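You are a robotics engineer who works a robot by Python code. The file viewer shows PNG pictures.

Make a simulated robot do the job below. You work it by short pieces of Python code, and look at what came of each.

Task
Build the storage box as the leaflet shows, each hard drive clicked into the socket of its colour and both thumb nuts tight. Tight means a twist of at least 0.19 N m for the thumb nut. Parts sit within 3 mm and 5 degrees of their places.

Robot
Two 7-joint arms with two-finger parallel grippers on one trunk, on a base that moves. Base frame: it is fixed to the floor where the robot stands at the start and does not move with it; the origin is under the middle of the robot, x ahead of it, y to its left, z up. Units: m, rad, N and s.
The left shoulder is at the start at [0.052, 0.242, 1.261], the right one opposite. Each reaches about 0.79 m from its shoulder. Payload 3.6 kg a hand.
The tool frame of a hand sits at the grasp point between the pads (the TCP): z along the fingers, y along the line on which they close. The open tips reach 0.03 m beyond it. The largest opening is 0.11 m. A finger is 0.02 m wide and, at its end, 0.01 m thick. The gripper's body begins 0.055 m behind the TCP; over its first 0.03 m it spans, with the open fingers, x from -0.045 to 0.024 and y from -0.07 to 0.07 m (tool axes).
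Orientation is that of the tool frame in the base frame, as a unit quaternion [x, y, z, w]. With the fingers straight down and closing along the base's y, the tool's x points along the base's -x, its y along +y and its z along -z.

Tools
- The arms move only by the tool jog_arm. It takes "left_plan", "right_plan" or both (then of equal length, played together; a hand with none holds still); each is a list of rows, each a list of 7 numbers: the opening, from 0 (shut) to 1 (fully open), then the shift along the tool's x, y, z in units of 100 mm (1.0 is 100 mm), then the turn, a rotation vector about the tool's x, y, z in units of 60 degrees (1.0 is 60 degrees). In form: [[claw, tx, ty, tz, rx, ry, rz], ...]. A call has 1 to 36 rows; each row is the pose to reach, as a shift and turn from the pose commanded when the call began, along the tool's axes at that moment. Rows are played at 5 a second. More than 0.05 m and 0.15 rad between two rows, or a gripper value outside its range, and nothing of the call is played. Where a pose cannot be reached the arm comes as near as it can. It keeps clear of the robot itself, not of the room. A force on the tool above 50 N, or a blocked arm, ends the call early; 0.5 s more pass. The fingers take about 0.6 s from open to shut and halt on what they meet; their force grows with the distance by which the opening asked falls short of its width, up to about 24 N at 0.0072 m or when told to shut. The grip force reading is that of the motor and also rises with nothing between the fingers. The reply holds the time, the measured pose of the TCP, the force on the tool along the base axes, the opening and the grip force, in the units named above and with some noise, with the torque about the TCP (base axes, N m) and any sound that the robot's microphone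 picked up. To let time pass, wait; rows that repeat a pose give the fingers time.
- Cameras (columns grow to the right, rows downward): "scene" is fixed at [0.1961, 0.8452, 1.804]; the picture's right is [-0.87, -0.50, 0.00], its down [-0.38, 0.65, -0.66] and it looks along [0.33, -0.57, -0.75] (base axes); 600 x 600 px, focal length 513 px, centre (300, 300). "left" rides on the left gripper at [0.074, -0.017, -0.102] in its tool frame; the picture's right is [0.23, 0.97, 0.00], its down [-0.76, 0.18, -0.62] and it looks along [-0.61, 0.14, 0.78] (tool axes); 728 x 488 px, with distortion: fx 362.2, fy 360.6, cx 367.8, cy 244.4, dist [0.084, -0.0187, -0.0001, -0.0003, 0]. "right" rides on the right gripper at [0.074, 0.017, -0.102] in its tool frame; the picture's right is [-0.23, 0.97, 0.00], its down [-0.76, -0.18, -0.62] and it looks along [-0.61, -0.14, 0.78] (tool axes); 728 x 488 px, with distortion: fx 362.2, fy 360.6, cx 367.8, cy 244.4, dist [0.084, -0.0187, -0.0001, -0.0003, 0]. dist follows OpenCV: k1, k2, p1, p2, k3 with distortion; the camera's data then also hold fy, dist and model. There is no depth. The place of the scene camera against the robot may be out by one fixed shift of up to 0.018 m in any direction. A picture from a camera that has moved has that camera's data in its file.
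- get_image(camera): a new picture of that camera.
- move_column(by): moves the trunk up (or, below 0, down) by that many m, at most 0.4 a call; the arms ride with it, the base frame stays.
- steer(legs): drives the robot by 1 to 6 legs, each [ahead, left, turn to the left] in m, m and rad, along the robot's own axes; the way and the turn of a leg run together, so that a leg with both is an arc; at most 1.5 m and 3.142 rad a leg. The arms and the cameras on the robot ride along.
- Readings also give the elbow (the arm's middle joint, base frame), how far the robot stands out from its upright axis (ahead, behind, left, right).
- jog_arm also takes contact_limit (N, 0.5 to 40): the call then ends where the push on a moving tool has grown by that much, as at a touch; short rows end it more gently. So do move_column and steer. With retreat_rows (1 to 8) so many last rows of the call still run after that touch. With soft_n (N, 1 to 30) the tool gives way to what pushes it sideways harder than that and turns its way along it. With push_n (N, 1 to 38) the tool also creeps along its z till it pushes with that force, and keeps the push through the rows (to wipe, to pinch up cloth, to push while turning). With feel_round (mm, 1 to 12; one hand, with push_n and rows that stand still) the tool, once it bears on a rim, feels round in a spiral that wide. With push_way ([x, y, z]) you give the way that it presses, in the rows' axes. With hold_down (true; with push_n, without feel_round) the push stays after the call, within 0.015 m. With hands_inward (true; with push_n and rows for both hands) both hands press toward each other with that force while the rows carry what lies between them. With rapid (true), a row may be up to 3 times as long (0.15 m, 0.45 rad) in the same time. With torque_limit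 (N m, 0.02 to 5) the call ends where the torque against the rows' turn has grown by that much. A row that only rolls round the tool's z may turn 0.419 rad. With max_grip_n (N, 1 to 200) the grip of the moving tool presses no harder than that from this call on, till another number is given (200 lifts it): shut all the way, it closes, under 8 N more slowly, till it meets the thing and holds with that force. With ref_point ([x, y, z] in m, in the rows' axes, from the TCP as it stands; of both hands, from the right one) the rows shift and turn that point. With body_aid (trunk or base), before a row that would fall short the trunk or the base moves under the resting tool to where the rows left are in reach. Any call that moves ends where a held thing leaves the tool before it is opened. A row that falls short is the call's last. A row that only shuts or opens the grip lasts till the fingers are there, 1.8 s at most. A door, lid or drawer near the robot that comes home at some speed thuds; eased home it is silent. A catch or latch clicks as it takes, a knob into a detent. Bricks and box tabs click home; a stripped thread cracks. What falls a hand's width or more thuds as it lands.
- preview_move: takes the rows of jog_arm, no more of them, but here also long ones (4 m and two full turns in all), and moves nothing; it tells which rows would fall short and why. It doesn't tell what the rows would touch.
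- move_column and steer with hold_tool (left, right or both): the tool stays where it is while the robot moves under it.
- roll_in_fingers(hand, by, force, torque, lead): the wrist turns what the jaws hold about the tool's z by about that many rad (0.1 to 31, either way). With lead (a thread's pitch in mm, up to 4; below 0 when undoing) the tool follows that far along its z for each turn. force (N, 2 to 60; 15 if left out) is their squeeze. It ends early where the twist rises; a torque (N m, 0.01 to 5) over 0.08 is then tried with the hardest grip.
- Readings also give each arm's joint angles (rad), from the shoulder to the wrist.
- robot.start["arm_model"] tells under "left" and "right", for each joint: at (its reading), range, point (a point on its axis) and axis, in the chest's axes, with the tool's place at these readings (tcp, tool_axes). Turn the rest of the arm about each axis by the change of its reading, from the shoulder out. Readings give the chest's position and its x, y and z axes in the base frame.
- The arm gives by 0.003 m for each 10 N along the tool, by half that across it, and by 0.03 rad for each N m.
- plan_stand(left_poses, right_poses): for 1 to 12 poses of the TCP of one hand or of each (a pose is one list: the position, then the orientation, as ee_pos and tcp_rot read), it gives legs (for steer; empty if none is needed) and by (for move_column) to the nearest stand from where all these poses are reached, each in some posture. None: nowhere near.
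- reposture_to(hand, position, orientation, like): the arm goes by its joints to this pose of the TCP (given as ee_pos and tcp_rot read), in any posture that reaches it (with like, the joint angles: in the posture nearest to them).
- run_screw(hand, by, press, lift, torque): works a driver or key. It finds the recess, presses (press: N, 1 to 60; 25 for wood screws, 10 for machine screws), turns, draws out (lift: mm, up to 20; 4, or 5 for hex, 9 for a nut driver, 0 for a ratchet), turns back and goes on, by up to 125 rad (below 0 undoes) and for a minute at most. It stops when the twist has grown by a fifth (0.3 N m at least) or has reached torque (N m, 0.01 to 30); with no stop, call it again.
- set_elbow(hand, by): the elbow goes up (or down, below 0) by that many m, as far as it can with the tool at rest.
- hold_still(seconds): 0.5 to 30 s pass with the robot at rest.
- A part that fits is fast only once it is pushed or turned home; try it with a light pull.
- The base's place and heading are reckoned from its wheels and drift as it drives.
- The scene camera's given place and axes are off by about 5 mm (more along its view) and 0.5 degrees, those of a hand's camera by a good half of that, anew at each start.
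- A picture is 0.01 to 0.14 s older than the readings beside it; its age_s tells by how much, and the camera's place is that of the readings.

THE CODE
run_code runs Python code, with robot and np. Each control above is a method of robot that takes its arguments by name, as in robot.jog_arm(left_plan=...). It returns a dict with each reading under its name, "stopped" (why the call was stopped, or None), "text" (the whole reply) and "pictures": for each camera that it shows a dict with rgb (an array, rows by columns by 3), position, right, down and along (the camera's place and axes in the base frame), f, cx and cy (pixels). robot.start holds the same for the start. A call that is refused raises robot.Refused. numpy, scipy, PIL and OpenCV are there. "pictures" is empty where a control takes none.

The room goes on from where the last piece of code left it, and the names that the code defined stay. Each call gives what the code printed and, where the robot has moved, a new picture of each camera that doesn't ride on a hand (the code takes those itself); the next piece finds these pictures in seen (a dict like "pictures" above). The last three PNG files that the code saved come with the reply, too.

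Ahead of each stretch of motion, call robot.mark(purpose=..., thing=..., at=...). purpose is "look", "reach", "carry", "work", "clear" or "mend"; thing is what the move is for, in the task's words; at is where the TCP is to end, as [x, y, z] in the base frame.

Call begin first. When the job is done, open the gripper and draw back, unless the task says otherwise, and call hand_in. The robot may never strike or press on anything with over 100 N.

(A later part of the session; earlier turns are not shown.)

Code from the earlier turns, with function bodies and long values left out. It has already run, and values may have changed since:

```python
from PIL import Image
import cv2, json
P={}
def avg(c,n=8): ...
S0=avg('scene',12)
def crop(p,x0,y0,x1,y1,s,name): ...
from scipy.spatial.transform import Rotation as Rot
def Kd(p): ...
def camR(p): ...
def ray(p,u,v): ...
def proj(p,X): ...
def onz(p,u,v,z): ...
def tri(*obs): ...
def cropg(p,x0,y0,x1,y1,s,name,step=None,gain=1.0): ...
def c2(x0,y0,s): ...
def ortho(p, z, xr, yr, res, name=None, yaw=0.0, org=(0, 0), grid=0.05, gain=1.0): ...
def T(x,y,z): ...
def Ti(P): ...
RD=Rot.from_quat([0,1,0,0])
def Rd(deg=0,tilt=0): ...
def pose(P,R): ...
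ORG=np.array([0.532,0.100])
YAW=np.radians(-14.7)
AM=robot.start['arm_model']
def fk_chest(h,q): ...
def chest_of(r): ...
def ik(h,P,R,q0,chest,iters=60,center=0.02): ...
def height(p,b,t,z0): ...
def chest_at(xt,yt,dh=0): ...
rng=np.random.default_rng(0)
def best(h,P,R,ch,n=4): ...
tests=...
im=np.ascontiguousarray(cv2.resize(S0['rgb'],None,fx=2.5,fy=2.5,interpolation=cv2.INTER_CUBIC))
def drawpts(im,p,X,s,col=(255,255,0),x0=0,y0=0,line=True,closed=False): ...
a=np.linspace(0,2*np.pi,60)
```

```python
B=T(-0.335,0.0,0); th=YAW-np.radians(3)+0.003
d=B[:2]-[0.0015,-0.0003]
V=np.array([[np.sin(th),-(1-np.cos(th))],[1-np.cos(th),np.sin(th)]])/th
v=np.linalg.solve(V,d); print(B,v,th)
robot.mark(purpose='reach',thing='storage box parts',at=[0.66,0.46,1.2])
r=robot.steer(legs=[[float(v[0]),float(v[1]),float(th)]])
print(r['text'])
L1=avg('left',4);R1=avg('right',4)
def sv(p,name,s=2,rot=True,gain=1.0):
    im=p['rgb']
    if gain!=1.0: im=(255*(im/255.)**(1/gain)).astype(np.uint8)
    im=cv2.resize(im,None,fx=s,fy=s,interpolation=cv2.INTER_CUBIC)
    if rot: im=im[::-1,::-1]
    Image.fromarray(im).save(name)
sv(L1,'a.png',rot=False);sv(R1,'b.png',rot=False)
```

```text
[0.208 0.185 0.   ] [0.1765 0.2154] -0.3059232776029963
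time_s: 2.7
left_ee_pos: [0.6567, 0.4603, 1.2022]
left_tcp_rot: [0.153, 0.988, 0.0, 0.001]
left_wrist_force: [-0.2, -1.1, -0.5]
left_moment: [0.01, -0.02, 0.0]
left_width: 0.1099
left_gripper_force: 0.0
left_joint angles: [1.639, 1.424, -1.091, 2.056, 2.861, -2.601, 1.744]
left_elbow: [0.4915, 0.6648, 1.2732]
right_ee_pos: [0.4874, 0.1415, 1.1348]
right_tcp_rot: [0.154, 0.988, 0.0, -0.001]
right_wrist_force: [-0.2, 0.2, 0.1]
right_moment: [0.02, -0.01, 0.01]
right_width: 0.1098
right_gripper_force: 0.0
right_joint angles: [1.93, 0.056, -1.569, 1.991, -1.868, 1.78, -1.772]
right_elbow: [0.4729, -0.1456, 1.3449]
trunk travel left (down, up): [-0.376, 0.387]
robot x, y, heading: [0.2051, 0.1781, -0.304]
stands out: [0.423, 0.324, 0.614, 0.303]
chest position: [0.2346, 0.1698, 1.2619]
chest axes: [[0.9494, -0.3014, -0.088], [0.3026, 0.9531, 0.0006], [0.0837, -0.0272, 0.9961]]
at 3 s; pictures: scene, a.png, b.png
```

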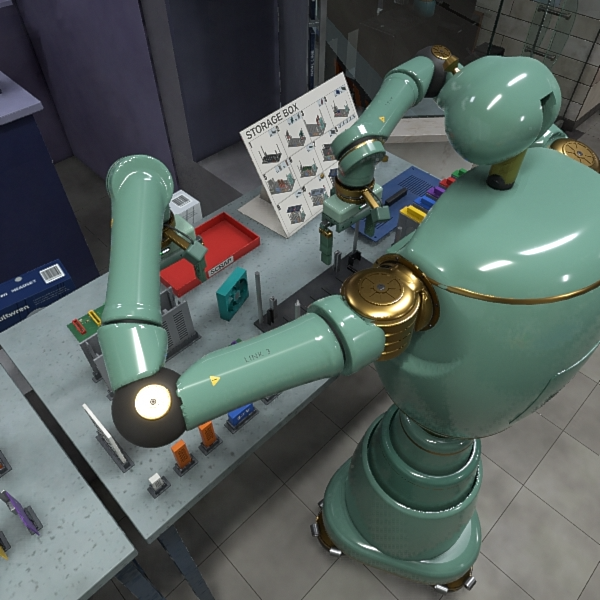

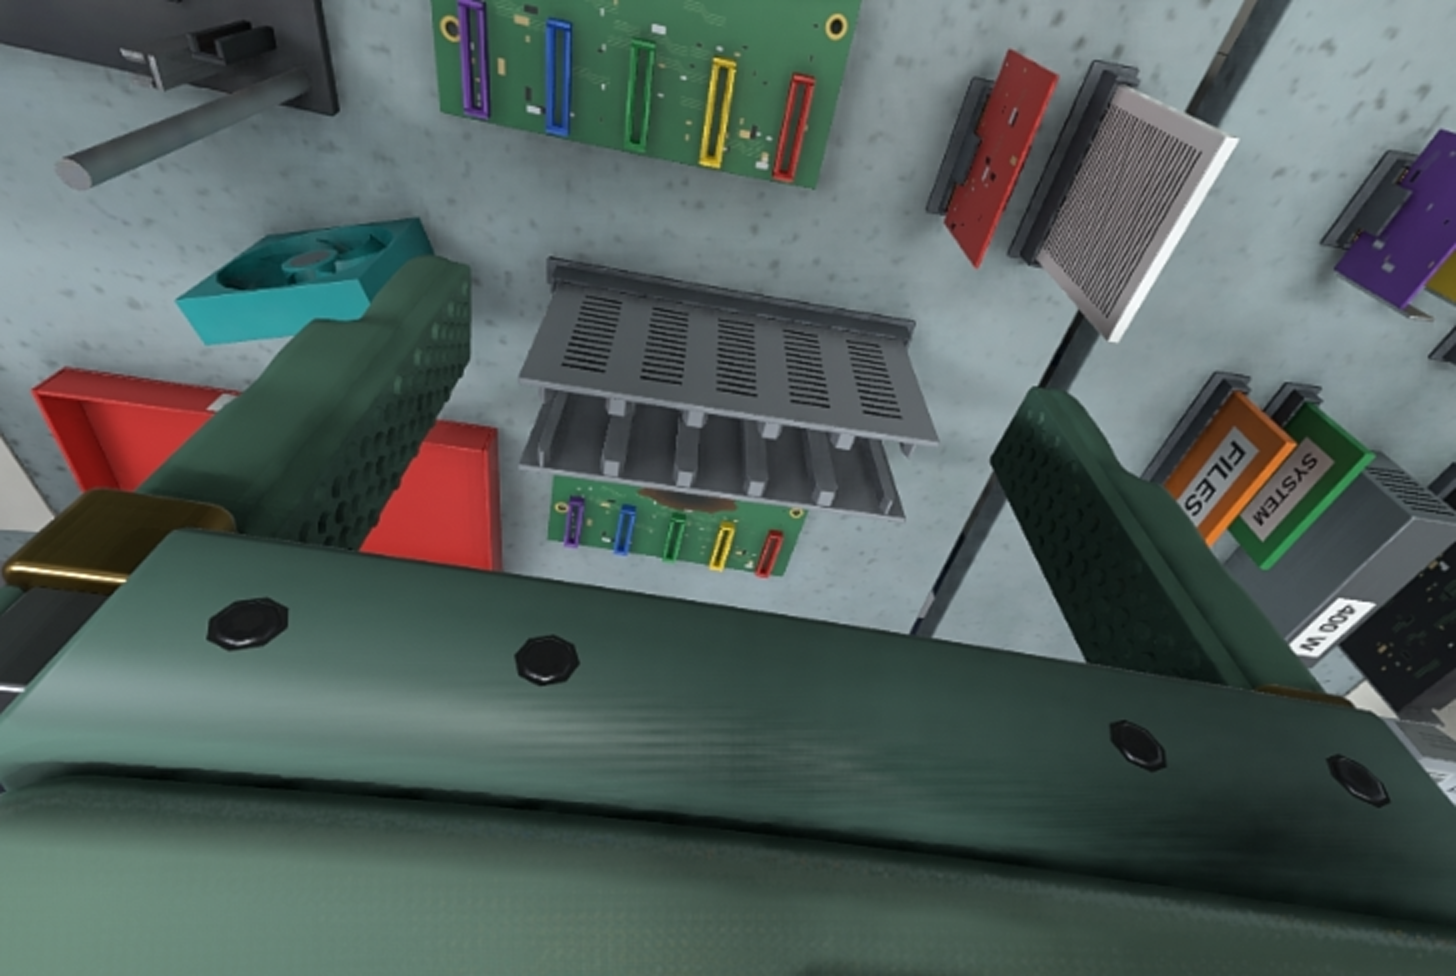

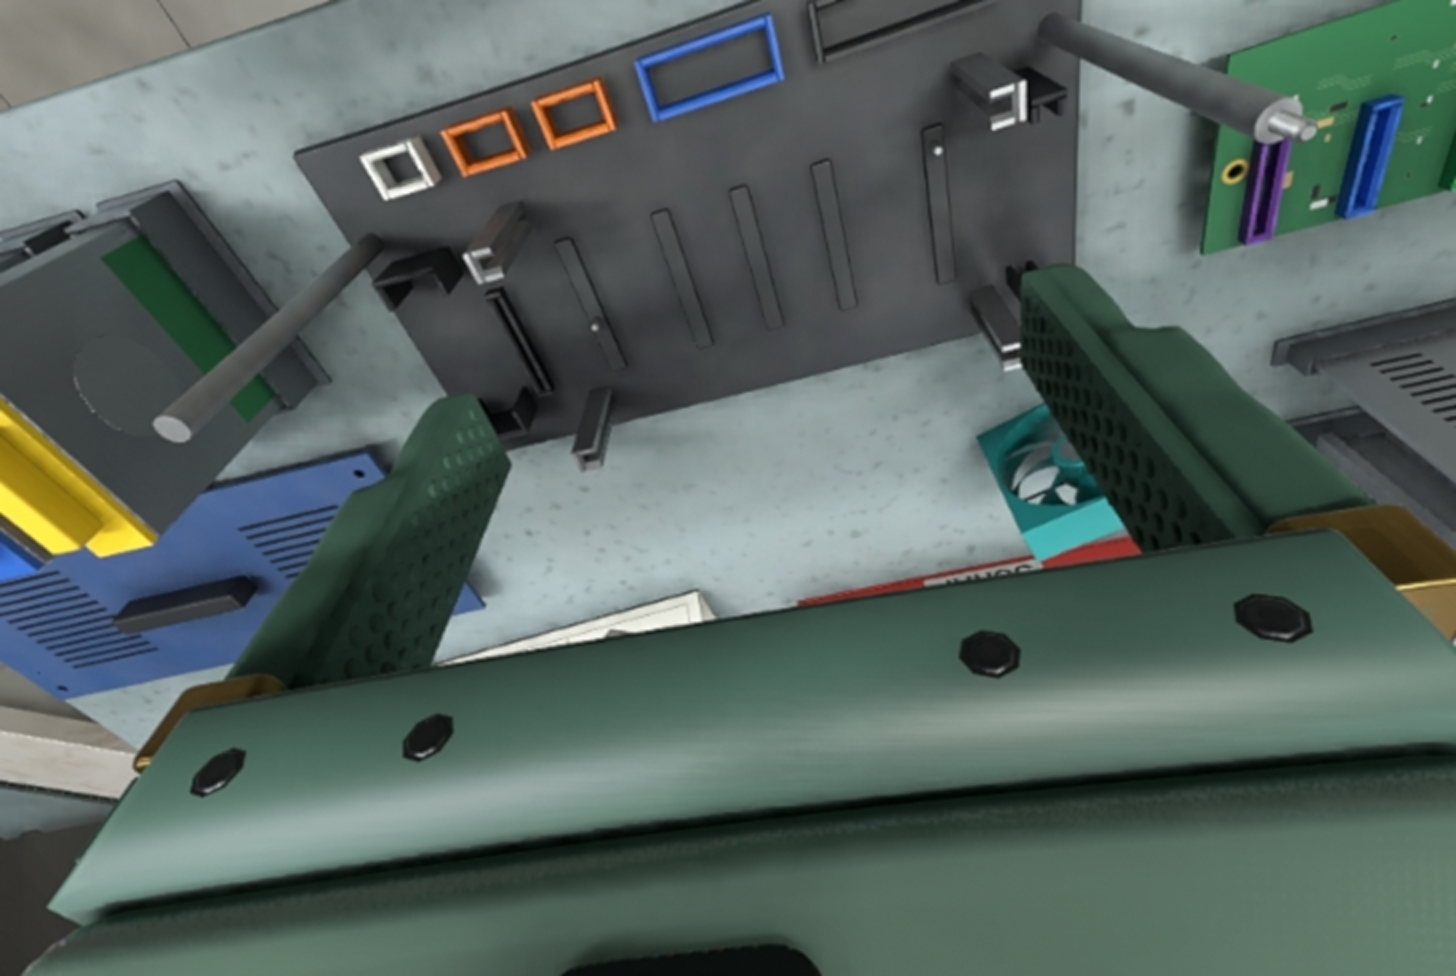

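```python
from scipy.spatial.transform import Slerp
from scipy.interpolate import PchipInterpolator
r=robot.get_image(camera='right'); print(r.keys()); print(r['text'][:600])
ps=[robot.get_image(camera='right') for i in range(6)]
for x in ps: print(x.get('right_ee_pos'),x.get('right_tcp_rot'),x['pictures']['right']['position'],x['pictures']['right']['along'])
# leaflet geometry
A=onz(S0,862/3,713/3,0.849);Bq=onz(S0,1128/3,510/3,0.849); e=(Bq-A)/np.linalg.norm(Bq-A)
for P_,uv in((A,(719/3,397/3)),(Bq,(1030/3,215/3))):
    o,rr=ray(S0,*uv); X=o+rr*((P_-o)@e)/(rr@e); print(Ti(P_),Ti(X),np.linalg.norm(X-P_))
```

```text
dict_keys(['stopped', 'text', 'taken', 'pictures'])
taken
None None [0.4224 0.1791 1.2386] [ 0.5358 -0.3179 -0.7822]
None None [0.4224 0.1791 1.2386] [ 0.5358 -0.3179 -0.7822]
None None [0.4224 0.1791 1.2386] [ 0.5358 -0.3179 -0.7822]
None None [0.4224 0.1791 1.2386] [ 0.5358 -0.3179 -0.7822]
None None [0.4224 0.1791 1.2386] [ 0.5358 -0.3179 -0.7822]
None None [0.4224 0.1791 1.2386] [ 0.5358 -0.3179 -0.7822]
[ 0.2673 -0.1017  0.849 ] [ 0.4215 -0.0907  1.1128] 0.30574304158554433
[ 0.2974 -0.5272  0.849 ] [ 0.4502 -0.5164  1.1193] 0.31063115592326335
at 3 s; pictures: none, as the robot has not moved
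```

```python
# nominal mounts from start readings
MNT={}
for h,p in (('left',P['left']),('right',P['right'])):
    a=np.radians(13.16)*(1 if h=='left' else -1); t=np.radians(38.45)
    Rz=Rot.from_euler('z',-a).as_matrix()
    base=np.stack([[0,1,0],[-np.cos(t),0,-np.sin(t)],[-np.sin(t),0,np.cos(t)]],1)
    MNT[h]=(Rz@base,np.array([0.074,-0.017 if h=='left' else 0.017,-0.102]))
    print(h,MNT[h][0].T.round(3).tolist(), Rot.from_matrix(camR(p)@MNT[h][0].T).as_quat())
LAST={'r':r}
def upd(r): LAST['r']=r; return r
def tool_of(p,h):
    Rt=camR(p)@MNT[h][0].T; return np.array(p['position'])-Rt@MNT[h][1],Rot.from_matrix(Rt)
def cur(h): return tool_of(robot.get_image(camera=h)['pictures'][h],h)
OPEN={'left':1.0,'right':1.0}
def path_rows(P0,R0,g0,wps,v=0.04,w=0.125,n=None,ease=True,nmin=2):
    # wps: list of (P,R,g); smooth curve through them
    Ps=[np.array(P0)]+[np.array(x[0],float) for x in wps]; Rs=[R0]+[x[1] for x in wps]; gs=[g0]+[x[2] for x in wps]
    seg=[max(np.linalg.norm(Ps[i+1]-Ps[i])/v,(Rs[i+1]*Rs[i].inv()).magnitude()/w,0.3) for i in range(len(wps))]
    s=np.r_[0,np.cumsum(seg)]
    Pt=np.array([Ti(p) for p in Ps])
    fp=PchipInterpolator(s,Pt) if len(wps)>1 else (lambda t: Pt[0]+np.outer(t/s[-1],Pt[1]-Pt[0]))
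    sl=Slerp(s,Rot.concatenate(Rs))
    N=n or max(nmin,int(np.ceil(s[-1]))+(1 if ease else 0))
    while True:
        wv=np.ones(N)
        if ease and N>=3: wv[0]=0.55; wv[-1]=0.45
        t=np.minimum(np.cumsum(wv)/wv.sum()*s[-1],s[-1])
        Pp=np.array([T(*x) for x in fp(t)]); Rr=sl(t); gg=np.interp(t,s,gs)
        dP=np.linalg.norm(np.diff(np.vstack([P0,Pp]),axis=0),axis=1)
        Ra=Rot.concatenate([R0,Rr]); dR=(Ra[1:]*Ra[:-1].inv()).magnitude()
        if dP.max()<0.049 and dR.max()<0.147: break
        N+=1
    rows=[]
    for p,Rk,g in zip(Pp,Rr,gg):
        rows.append([float(np.clip(g,0,1))]+list(map(float,R0.inv().apply(p-P0)*10))+list(map(float,(R0.inv()*Rk).as_rotvec()/np.radians(60))))
    return rows
def brief(r,h):
    Pm=np.array(r[h+'_ee_pos']); Rm=Rot.from_quat(r[h+'_tcp_rot'])
    e=(Rot.from_euler('z',-YAW)*Rm*RD.inv()).as_euler('ZYX',degrees=True)
    print(f"t={r['time_s']} {h} T={Ti(Pm)*1000} ypr={e.round(1)} F={r[h+'_wrist_force']} M={r[h+'_moment']} w={r[h+'_width']} gf={r[h+'_gripper_force']} q={r[h+'_joint angles']} stopped={r['stopped']}")
    known=('time_s','left_','right_','trunk','robot x','stands','chest')
    ex=[l for l in r['text'].split('\n') if not l.startswith(known)]
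    if ex: print('   >>',' | '.join(ex))
def go(h,wps,v=0.04,w=0.125,preview=False,start=None,**kw):
    P0,R0=start or cur(h)
    rows=path_rows(P0,R0,OPEN[h],wps,v,w)
    if preview:
        print(len(rows),robot.preview_move(**{h+'_plan':rows})['text']); return
    r=upd(robot.jog_arm(**{h+'_plan':rows},**kw)); OPEN[h]=wps[-1][2]; brief(r,h); return r
def campose(h,C,along,right):
    along=np.array(along,float)/np.linalg.norm(along); right=np.array(right,float); right-=along*(right@along); right/=np.linalg.norm(right)
    Rc=np.stack([right,np.cross(along,right),along],1); Rt=Rc@MNT[h][0].T
    return np.array(C)-Rt@MNT[h][1],Rot.from_matrix(Rt)
def Tv(x,y,z): return T(x,y,z)-T(0,0,0)
def leafview(dep,cz,cx=0.15):
    a=np.radians(4); d=np.radians(dep)
    return campose('right',T(cx,-0.325,cz),Tv(np.cos(d)*np.cos(a),np.cos(d)*np.sin(a),-np.sin(d)),Tv(-np.sin(a),np.cos(a),0))
V1=leafview(33,1.085,0.13); V2=leafview(14,1.125,0.16)
for Vv in (V1,V2): print(Ti(Vv[0]),(Rot.from_euler('z',-YAW)*Vv[1]*RD.inv()).as_euler('ZYX',degrees=True))
go('right',[(T(0.06,-0.2,1.14),Rd(8,12),0.4),(*V1,0.0)],preview=True)
go('right',[(T(0.06,-0.2,1.14),Rd(8,12),0.4),(*V1,0.0),(*V2,0.0)],preview=True)
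```

```text
left [[0.228, 0.974, 0.0], [-0.763, 0.178, -0.622], [-0.606, 0.142, 0.783]] [ 0.0006  1.     -0.001   0.0005]
right [[-0.228, 0.974, 0.0], [-0.763, -0.178, -0.622], [-0.606, -0.142, 0.783]] [ 0.0002  1.     -0.0004 -0.0005]
[ 0.2342 -0.3174  1.0125] [ 17.8541 -18.0458  -4.3688]
[ 0.282  -0.3162  1.0904] [ 20.4313 -36.4021  -9.927 ]
14 every row is in reach
17 every row is in reach
at 3 s; pictures: scene
```

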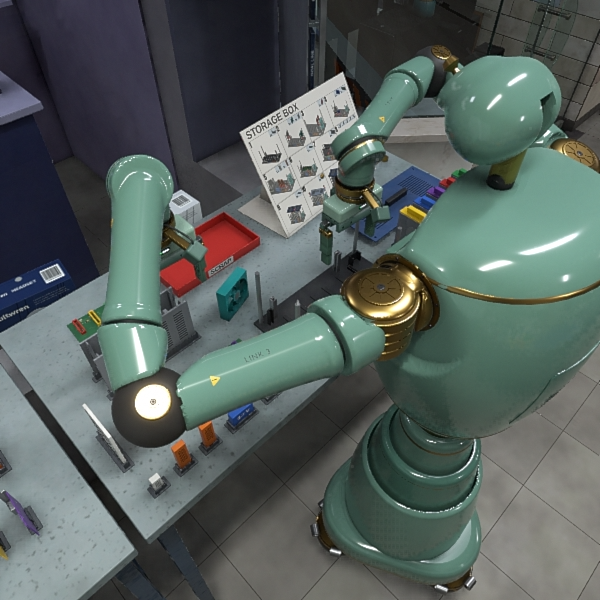

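```python
V1=leafview(20,1.09,0.14); V2=leafview(7,1.125,0.17)
robot.mark(purpose='look',thing='leaflet',at=V1[0].tolist())
go('right',[(T(0.06,-0.2,1.14),Rd(8,15),0.4),(*V1,0.0)])
R2=avg('right',8)
sv(R2,'a.png',s=2.5)
```

```text
t=6.0 right T=[ 255.5669 -315.2673 1040.9   ] ypr=[ 19.3 -30.3  -8.3] F=[-0.3, 0.6, -0.5] M=[0.03, -0.03, 0.02] w=0.0 gf=19.2 q=[1.747, 0.84, -1.881, 1.587, -2.194, 1.058, -2.866] stopped=None
   >> right joints allow a turn about the tool's z of: [6.283, -0.175]
at 6 s; pictures: scene, a.png
```

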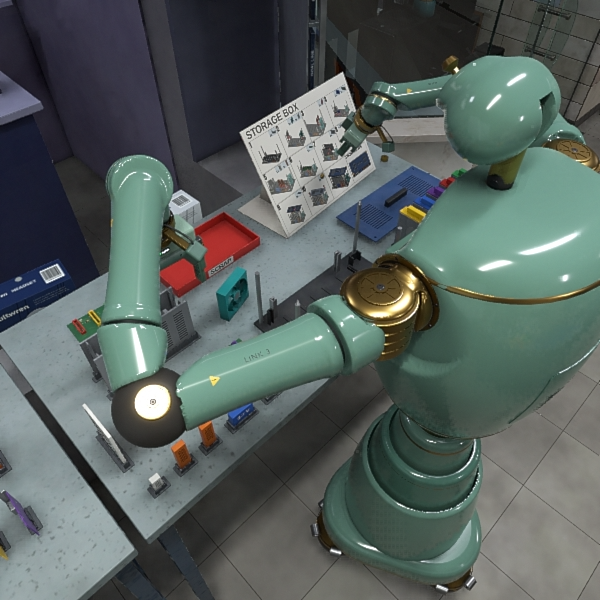

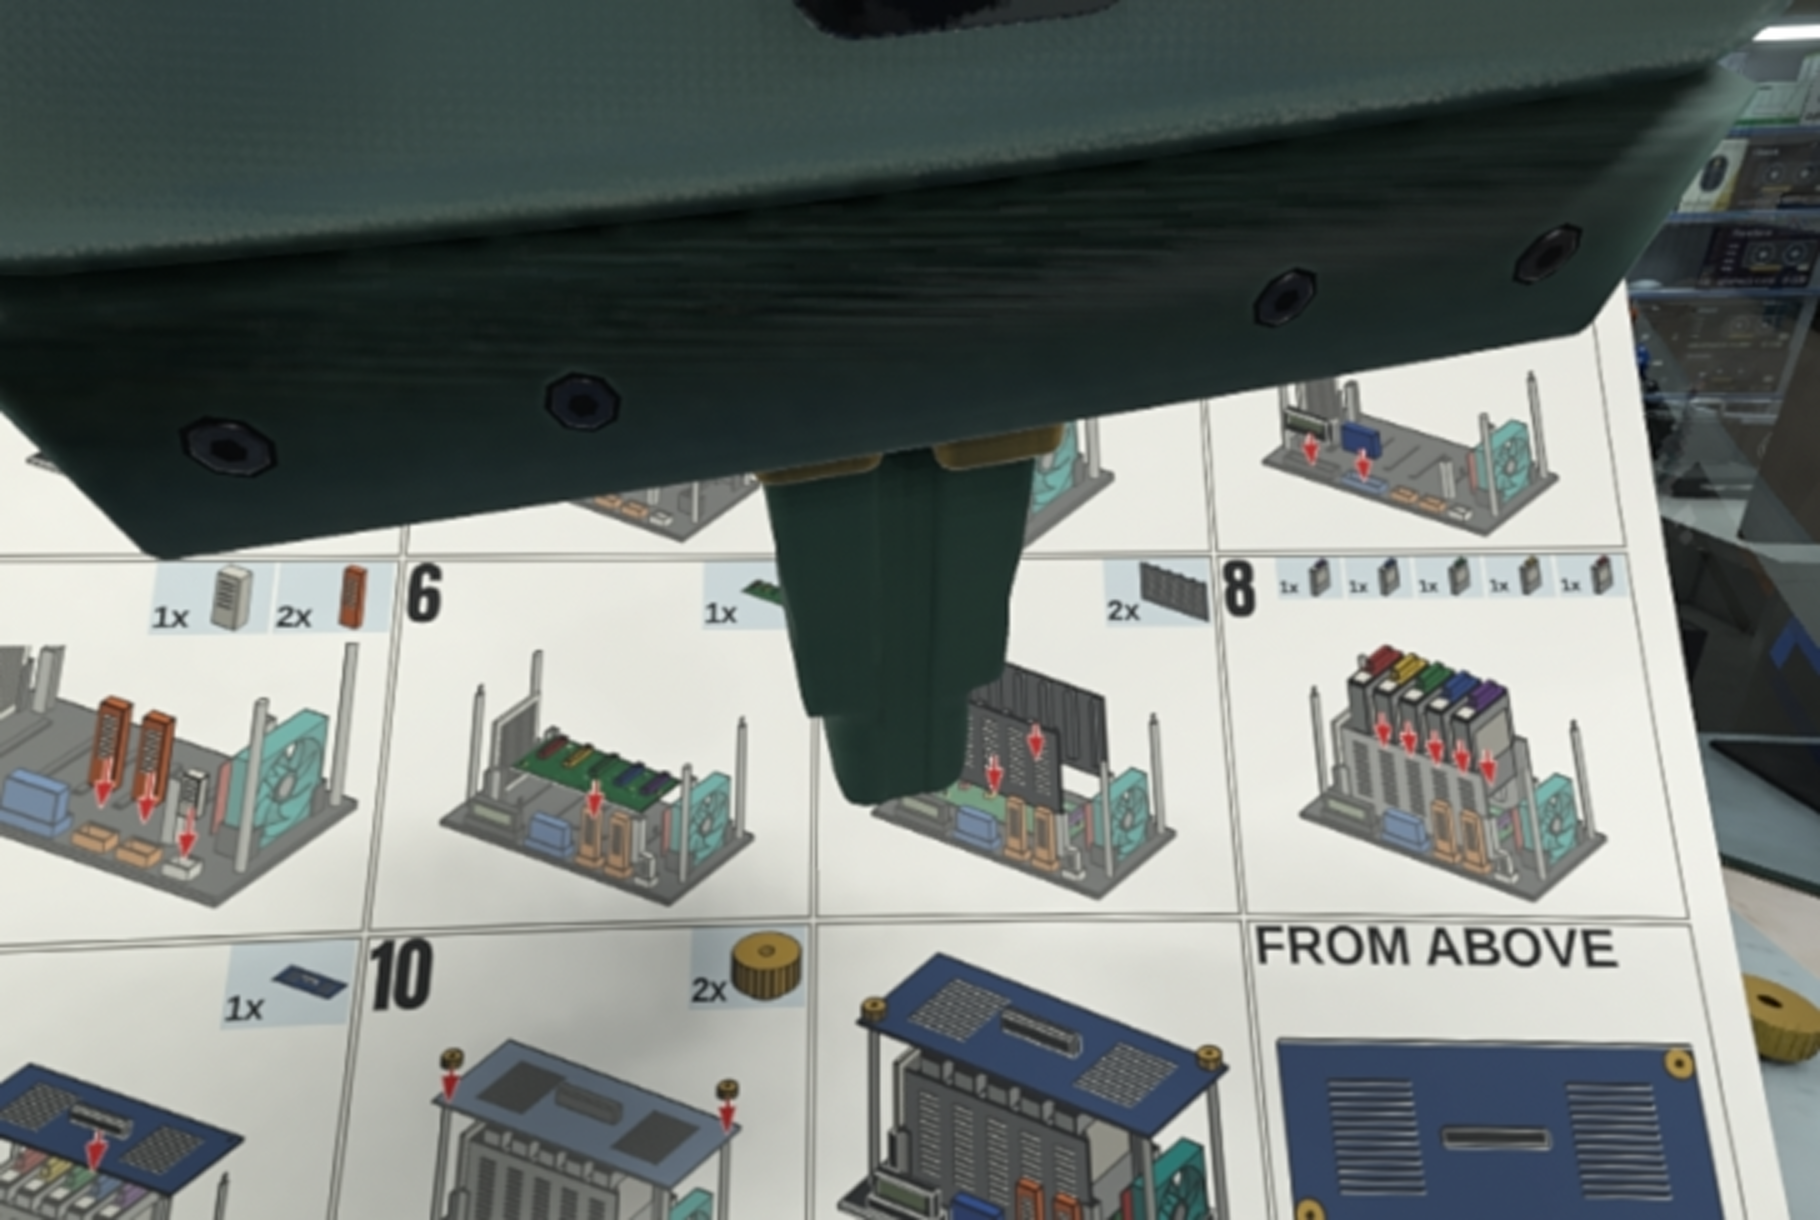

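```python
a=np.radians(4); d=np.radians(15)
V2=campose('right',T(0.14+0.062,-0.30,1.09+0.105),Tv(np.cos(d)*np.cos(a),np.cos(d)*np.sin(a),-np.sin(d)),Tv(-np.sin(a),np.cos(a),0))
print(Ti(V2[0]))
go('right',[(*V2,0.0)],preview=True)
```

```text
[ 0.3234 -0.2912  1.1583]
5 every row is in reach
at 6 s; pictures: scene
```

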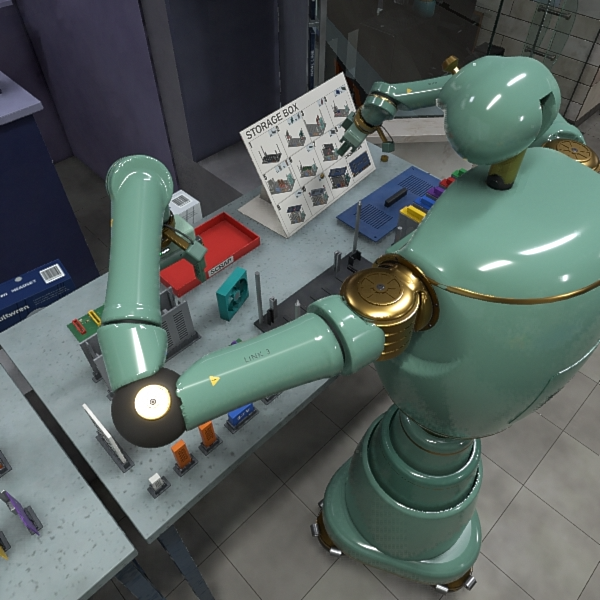

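```python
robot.mark(purpose='look',thing='leaflet',at=V2[0].tolist())
go('right',[(*V2,0.0)])
R3=avg('right',10)
sv(R3,'a.png',s=2.5)
def cropr(p,x0,y0,x1,y1,s,name,gain=1.0):
    c=p['rgb'][y0:y1,x0:x1][::-1,::-1]
    if gain!=1.0: c=(255*(c/255.)**(1/gain)).astype(np.uint8)
    Image.fromarray(np.ascontiguousarray(c)).resize((int((x1-x0)*s),int((y1-y0)*s)),Image.LANCZOS).save(name)
cropr(R3,200,0,560,230,5,'b.png')
```

```text
t=7.5 right T=[ 324.3029 -291.9621 1156.6   ] ypr=[ 19.9 -35.1  -8.9] F=[-0.2, 0.2, -0.1] M=[0.01, 0.03, 0.04] w=0.0 gf=18.7 q=[2.059, 0.6, -2.105, 1.293, -1.772, 0.974, -3.023] stopped=None
   >> right joints allow a turn about the tool's z of: [6.283, 0.0]
at 7 s; pictures: scene, a.png, b.png
```

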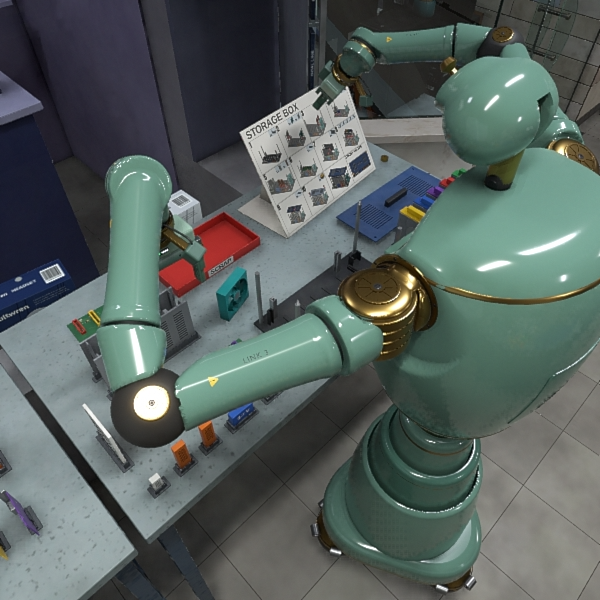

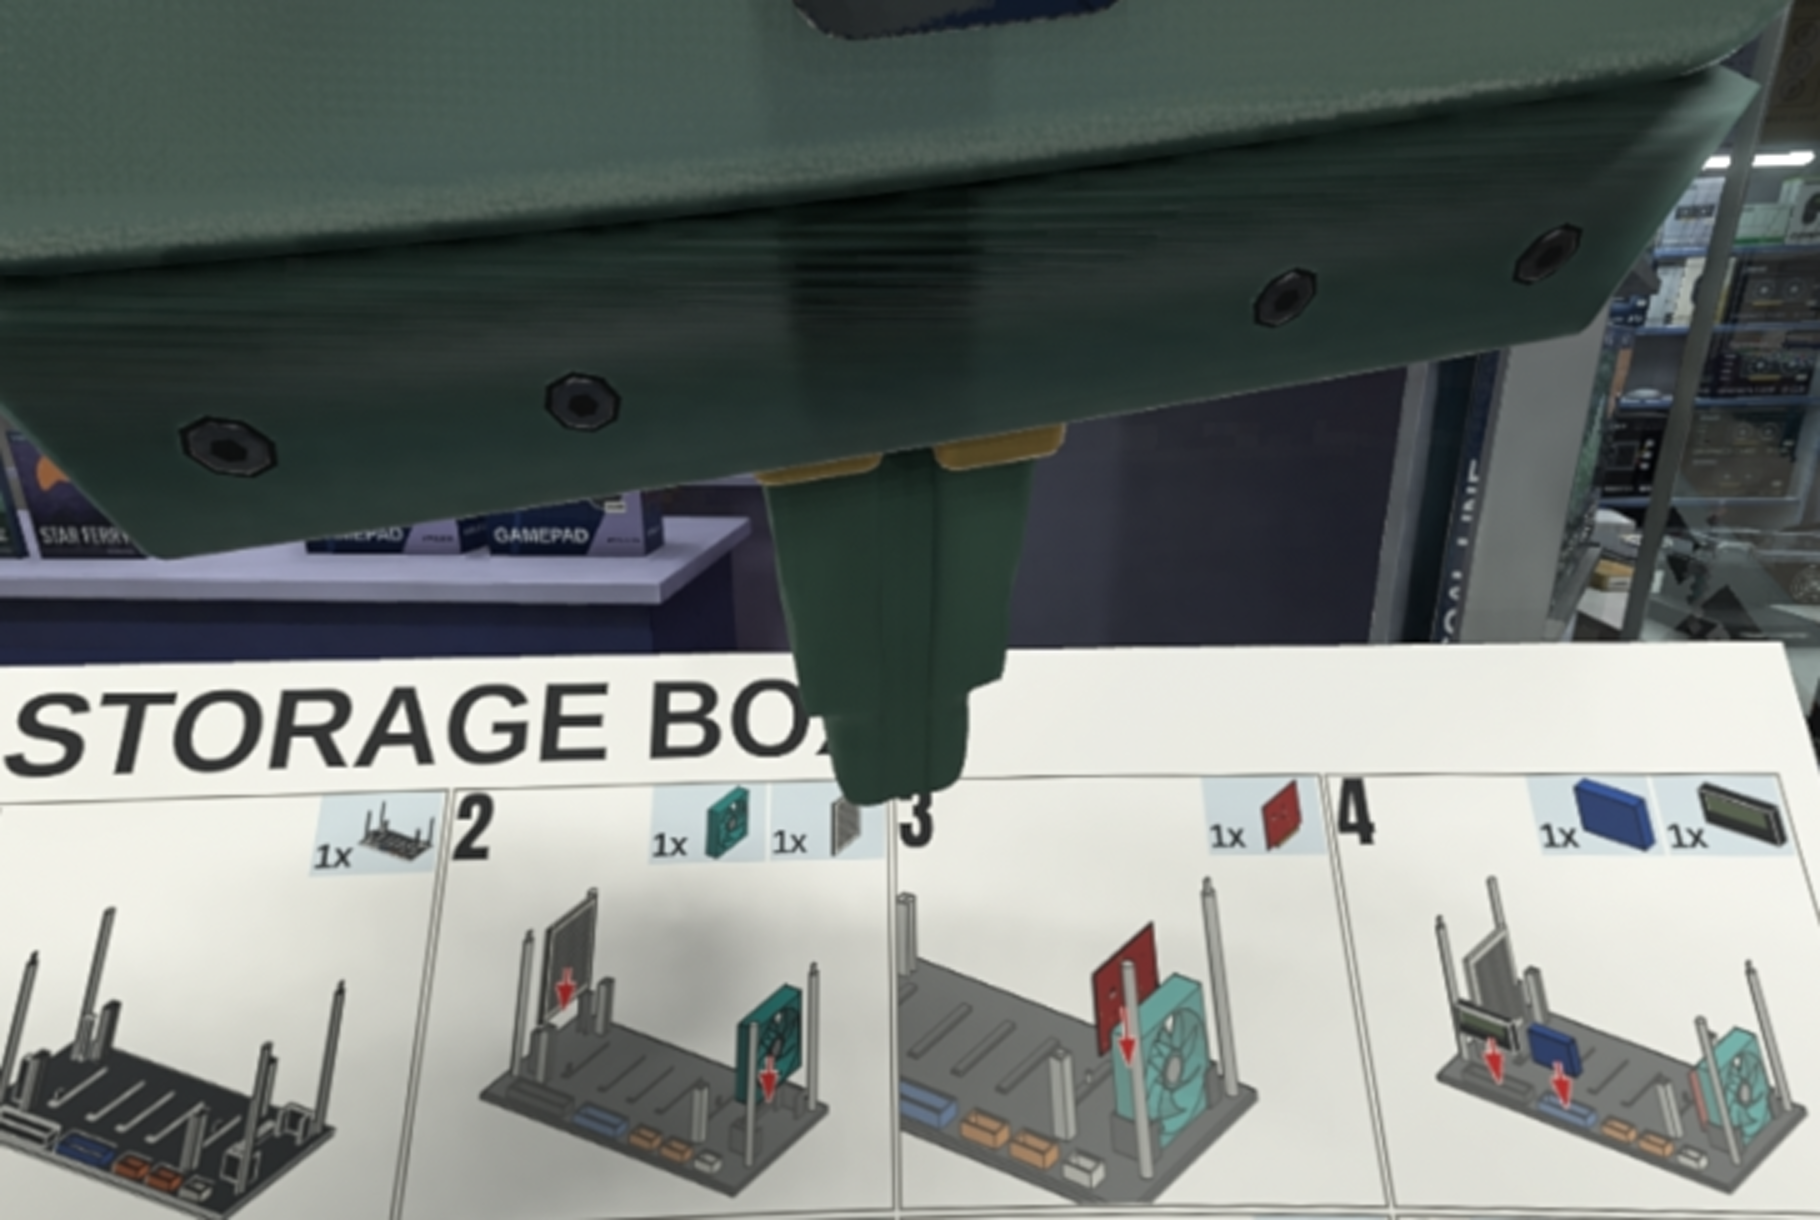

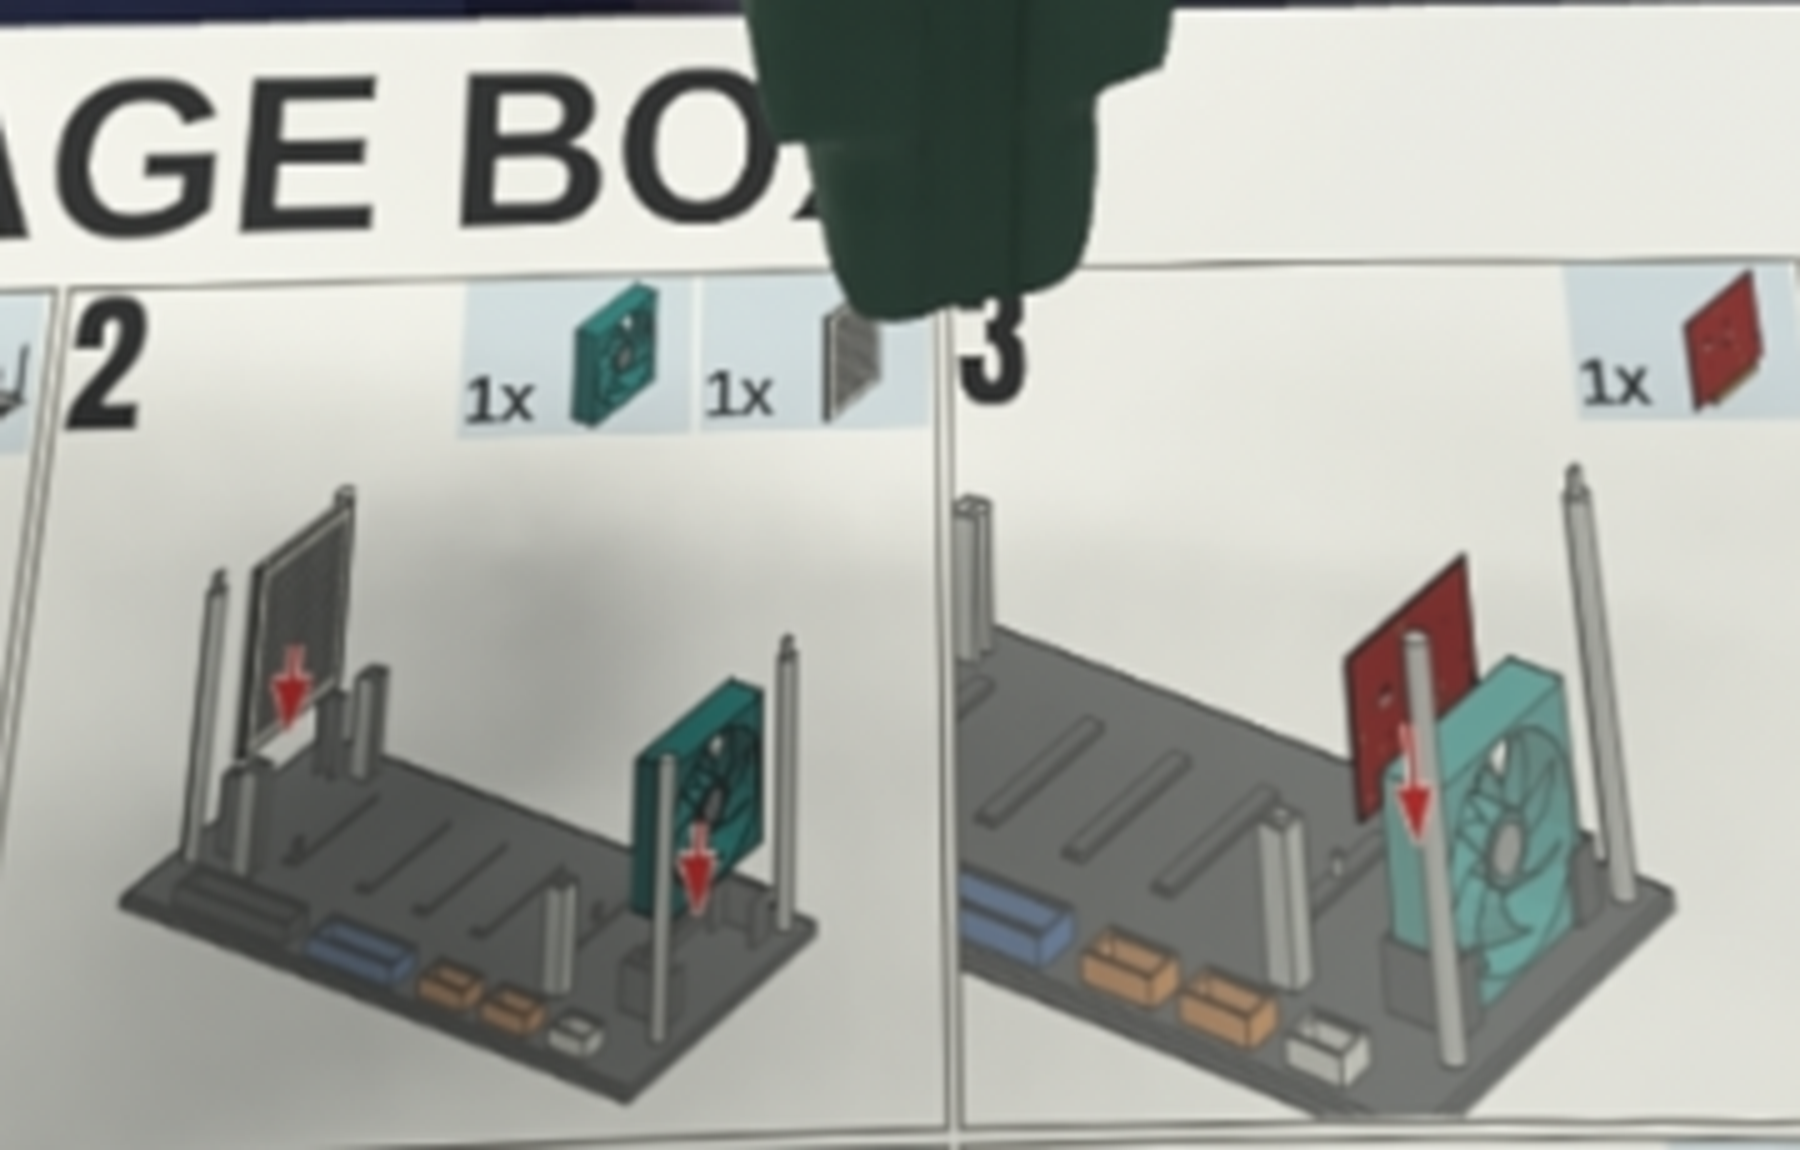

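```python
cropr(R2,60,110,400,275,5.5,'a.png')
cropr(R2,380,110,728,275,5.2,'b.png')
def tile(ims,name):
    H=max(i.shape[0] for i in ims); Image.fromarray(np.hstack([np.pad(i,((0,H-i.shape[0]),(0,4),(0,0))) for i in ims])).save(name)
def cr(p,x0,y0,x1,y1,s,rot=True,gain=1.):
    c=p['rgb'][y0:y1,x0:x1]
    if rot: c=c[::-1,::-1]
    if gain!=1.0: c=(255*(c/255.)**(1/gain)).astype(np.uint8)
    return cv2.resize(np.ascontiguousarray(c),None,fx=s,fy=s,interpolation=cv2.INTER_LANCZOS4)
tile([cr(L1,80,100,230,180,5,gain=1.5),cr(R1,480,195,570,285,5,gain=1.5),cr(S0,210,260,255,325,8,False,gain=1.5),cr(R3,420,140,455,180,10,gain=1.3)],'c.png')
```

```text
at 7 s; pictures: a.png, b.png, c.png
```

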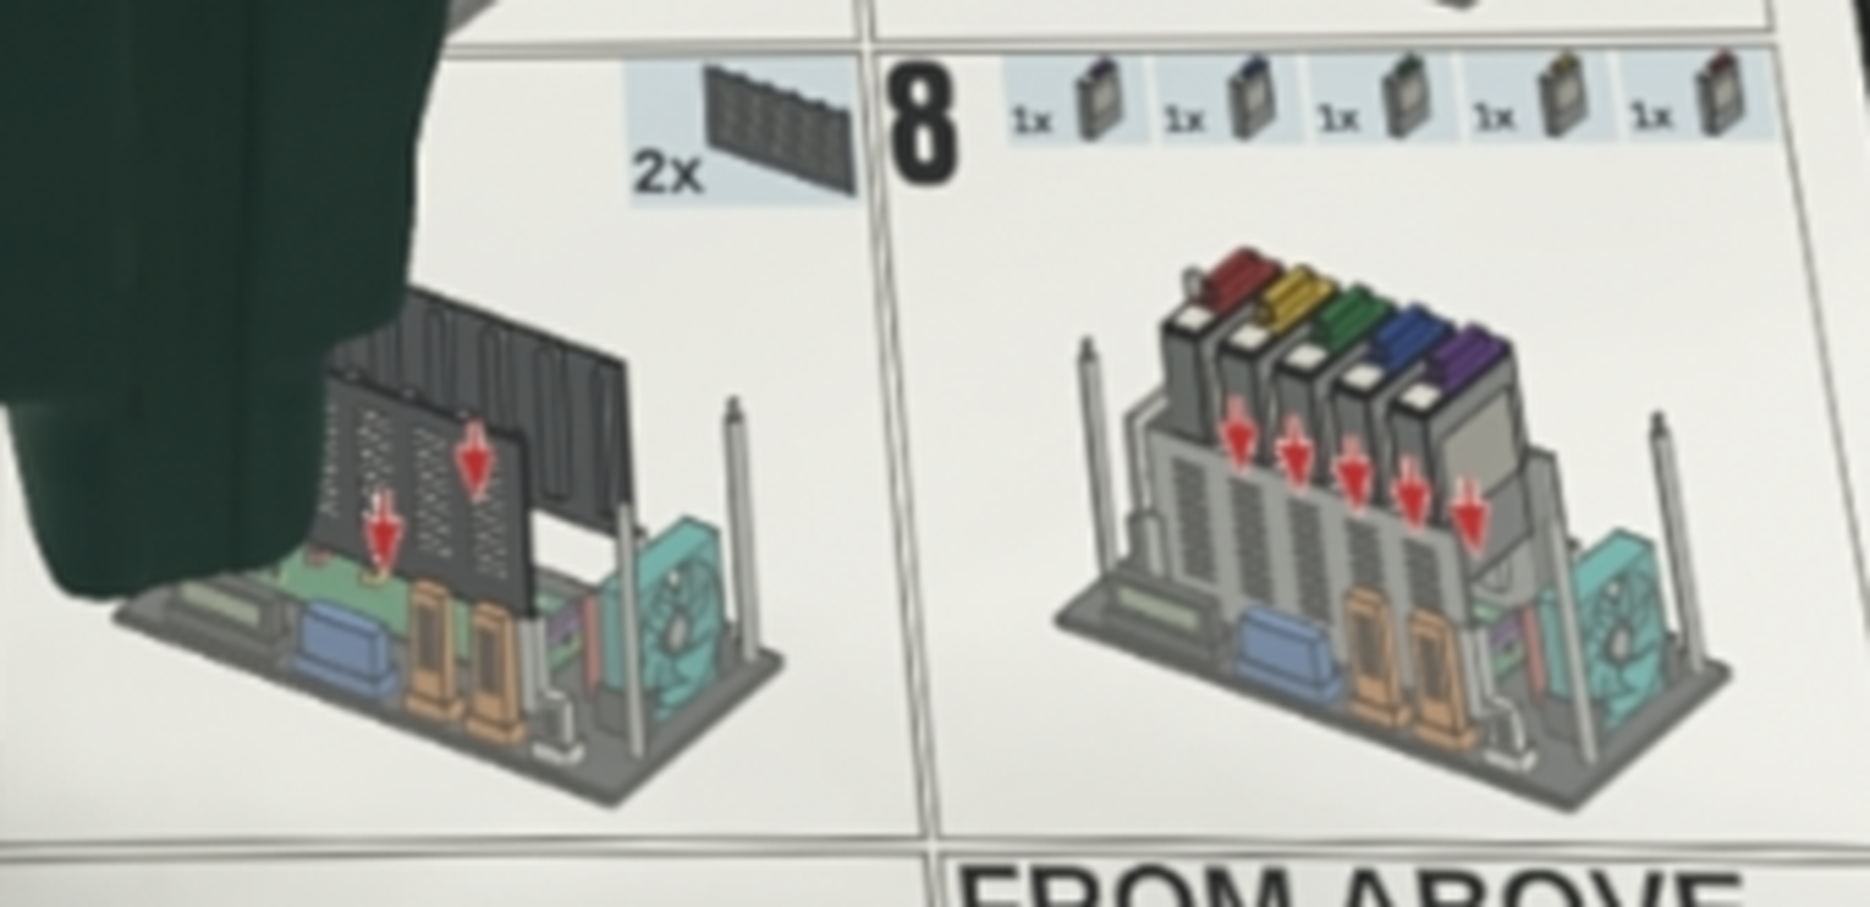

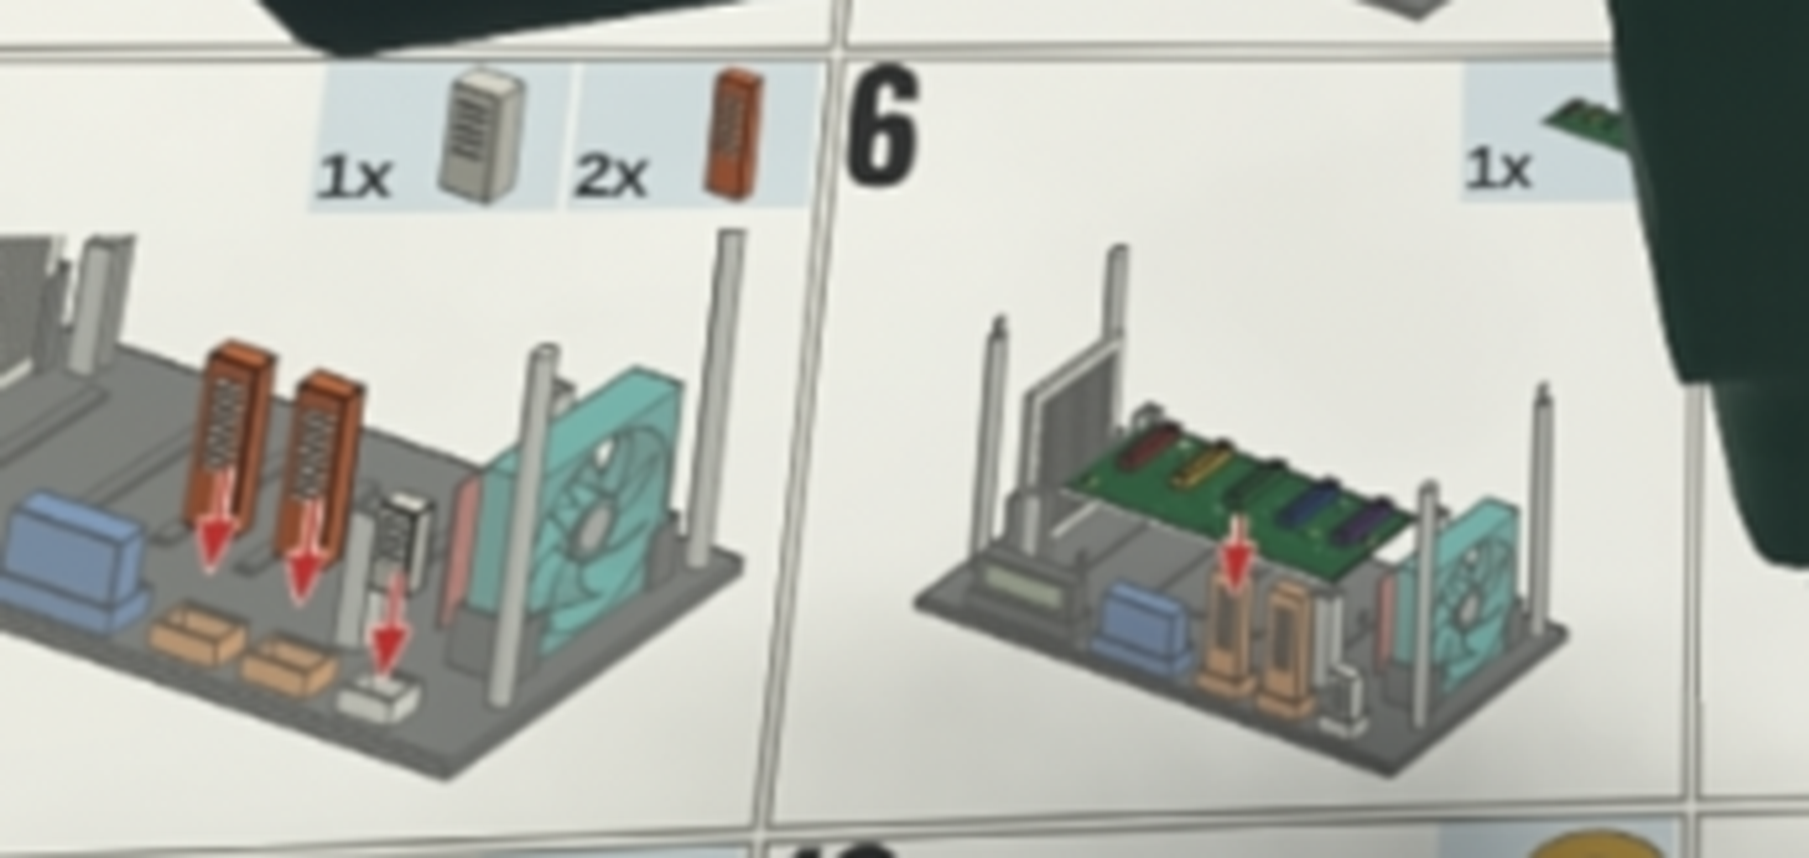

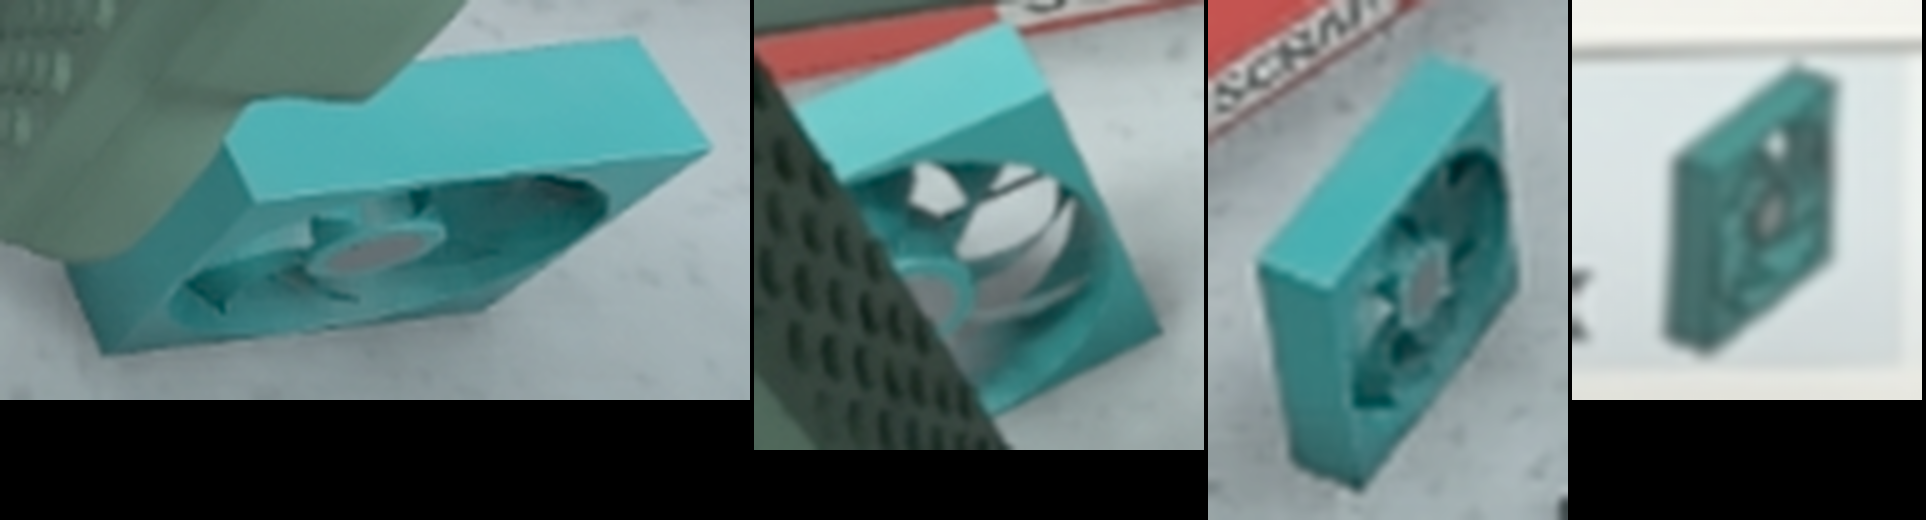

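```python
for p,h,rd in ((P['left'],'left',[0.3458,0.4047,1.2017]),(P['right'],'right',[0.2801,0.049,1.1353]),(L1,'left',[0.6567,0.4603,1.2022]),(R1,'right',[0.4874,0.1415,1.1348]),(R3,'right',LAST['r']['right_ee_pos'])):
    t,Rt=tool_of(p,h); print(h,t,(t-rd)*1000,(Rot.from_euler('z',-YAW)*Rt*RD.inv()).as_euler('ZYX',degrees=True))
pl=robot.get_image(camera='left')['pictures']['left']; print(pl['position'],L1['position'],pl['along'],L1['along'],pl['right'],L1['right'],LAST['r']['left_ee_pos'],LAST['r']['left_tcp_rot'])
L1b=avg('left',6)
print(cv2.phaseCorrelate(cv2.cvtColor(L1['rgb'][20:120,200:520],cv2.COLOR_RGB2GRAY).astype(np.float32),cv2.cvtColor(L1b['rgb'][20:120,200:520],cv2.COLOR_RGB2GRAY).astype(np.float32)))
def orth(p,z,xr,yr,res,name=None,grid=0.02,gain=1.0): return ortho(p,z,xr,yr,res,name,YAW,ORG,grid,gain)
orth(R1,0.866,(-0.12,0.26),(-0.25,0.35),0.00035,'a.png',gain=1.5)
orth(L1,0.861,(-0.02,0.36),(0.05,0.65),0.00035,'b.png',gain=1.2)
```

```text
left [0.3469 0.4044 1.202 ] [ 1.1298 -0.2934  0.3458] [14.6362 -0.0624 -0.1184]
right [0.2803 0.0488 1.1356] [ 0.1975 -0.2154  0.345 ] [14.6772  0.0537 -0.0483]
left [0.6568 0.4599 1.2034] [ 0.1105 -0.3679  1.2425] [-2.8862 -0.1639  0.102 ]
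right [0.488  0.1405 1.1367] [ 0.5875 -0.9568  1.9145] [-2.9394 -0.1053  0.0734]
right [ 0.7724 -0.2649  1.1579] [ 0.7739 -0.2024  1.3404] [ 20.0524 -35.2503  -9.0668]
[0.5826 0.4657 1.3041] [0.5808 0.466  1.3052] [ 0.6204 -0.0486 -0.7827] [ 0.6226 -0.0474 -0.7812] [ 0.0766  0.9971 -0.0012] [0.0771 0.997  0.0011] [0.6575, 0.4623, 1.2008] [0.152, 0.988, 0.0, 0.0]
((-0.3671657986114383, -1.2060333790542117), 0.9245481057167053)
at 7 s; pictures: a.png, b.png
```

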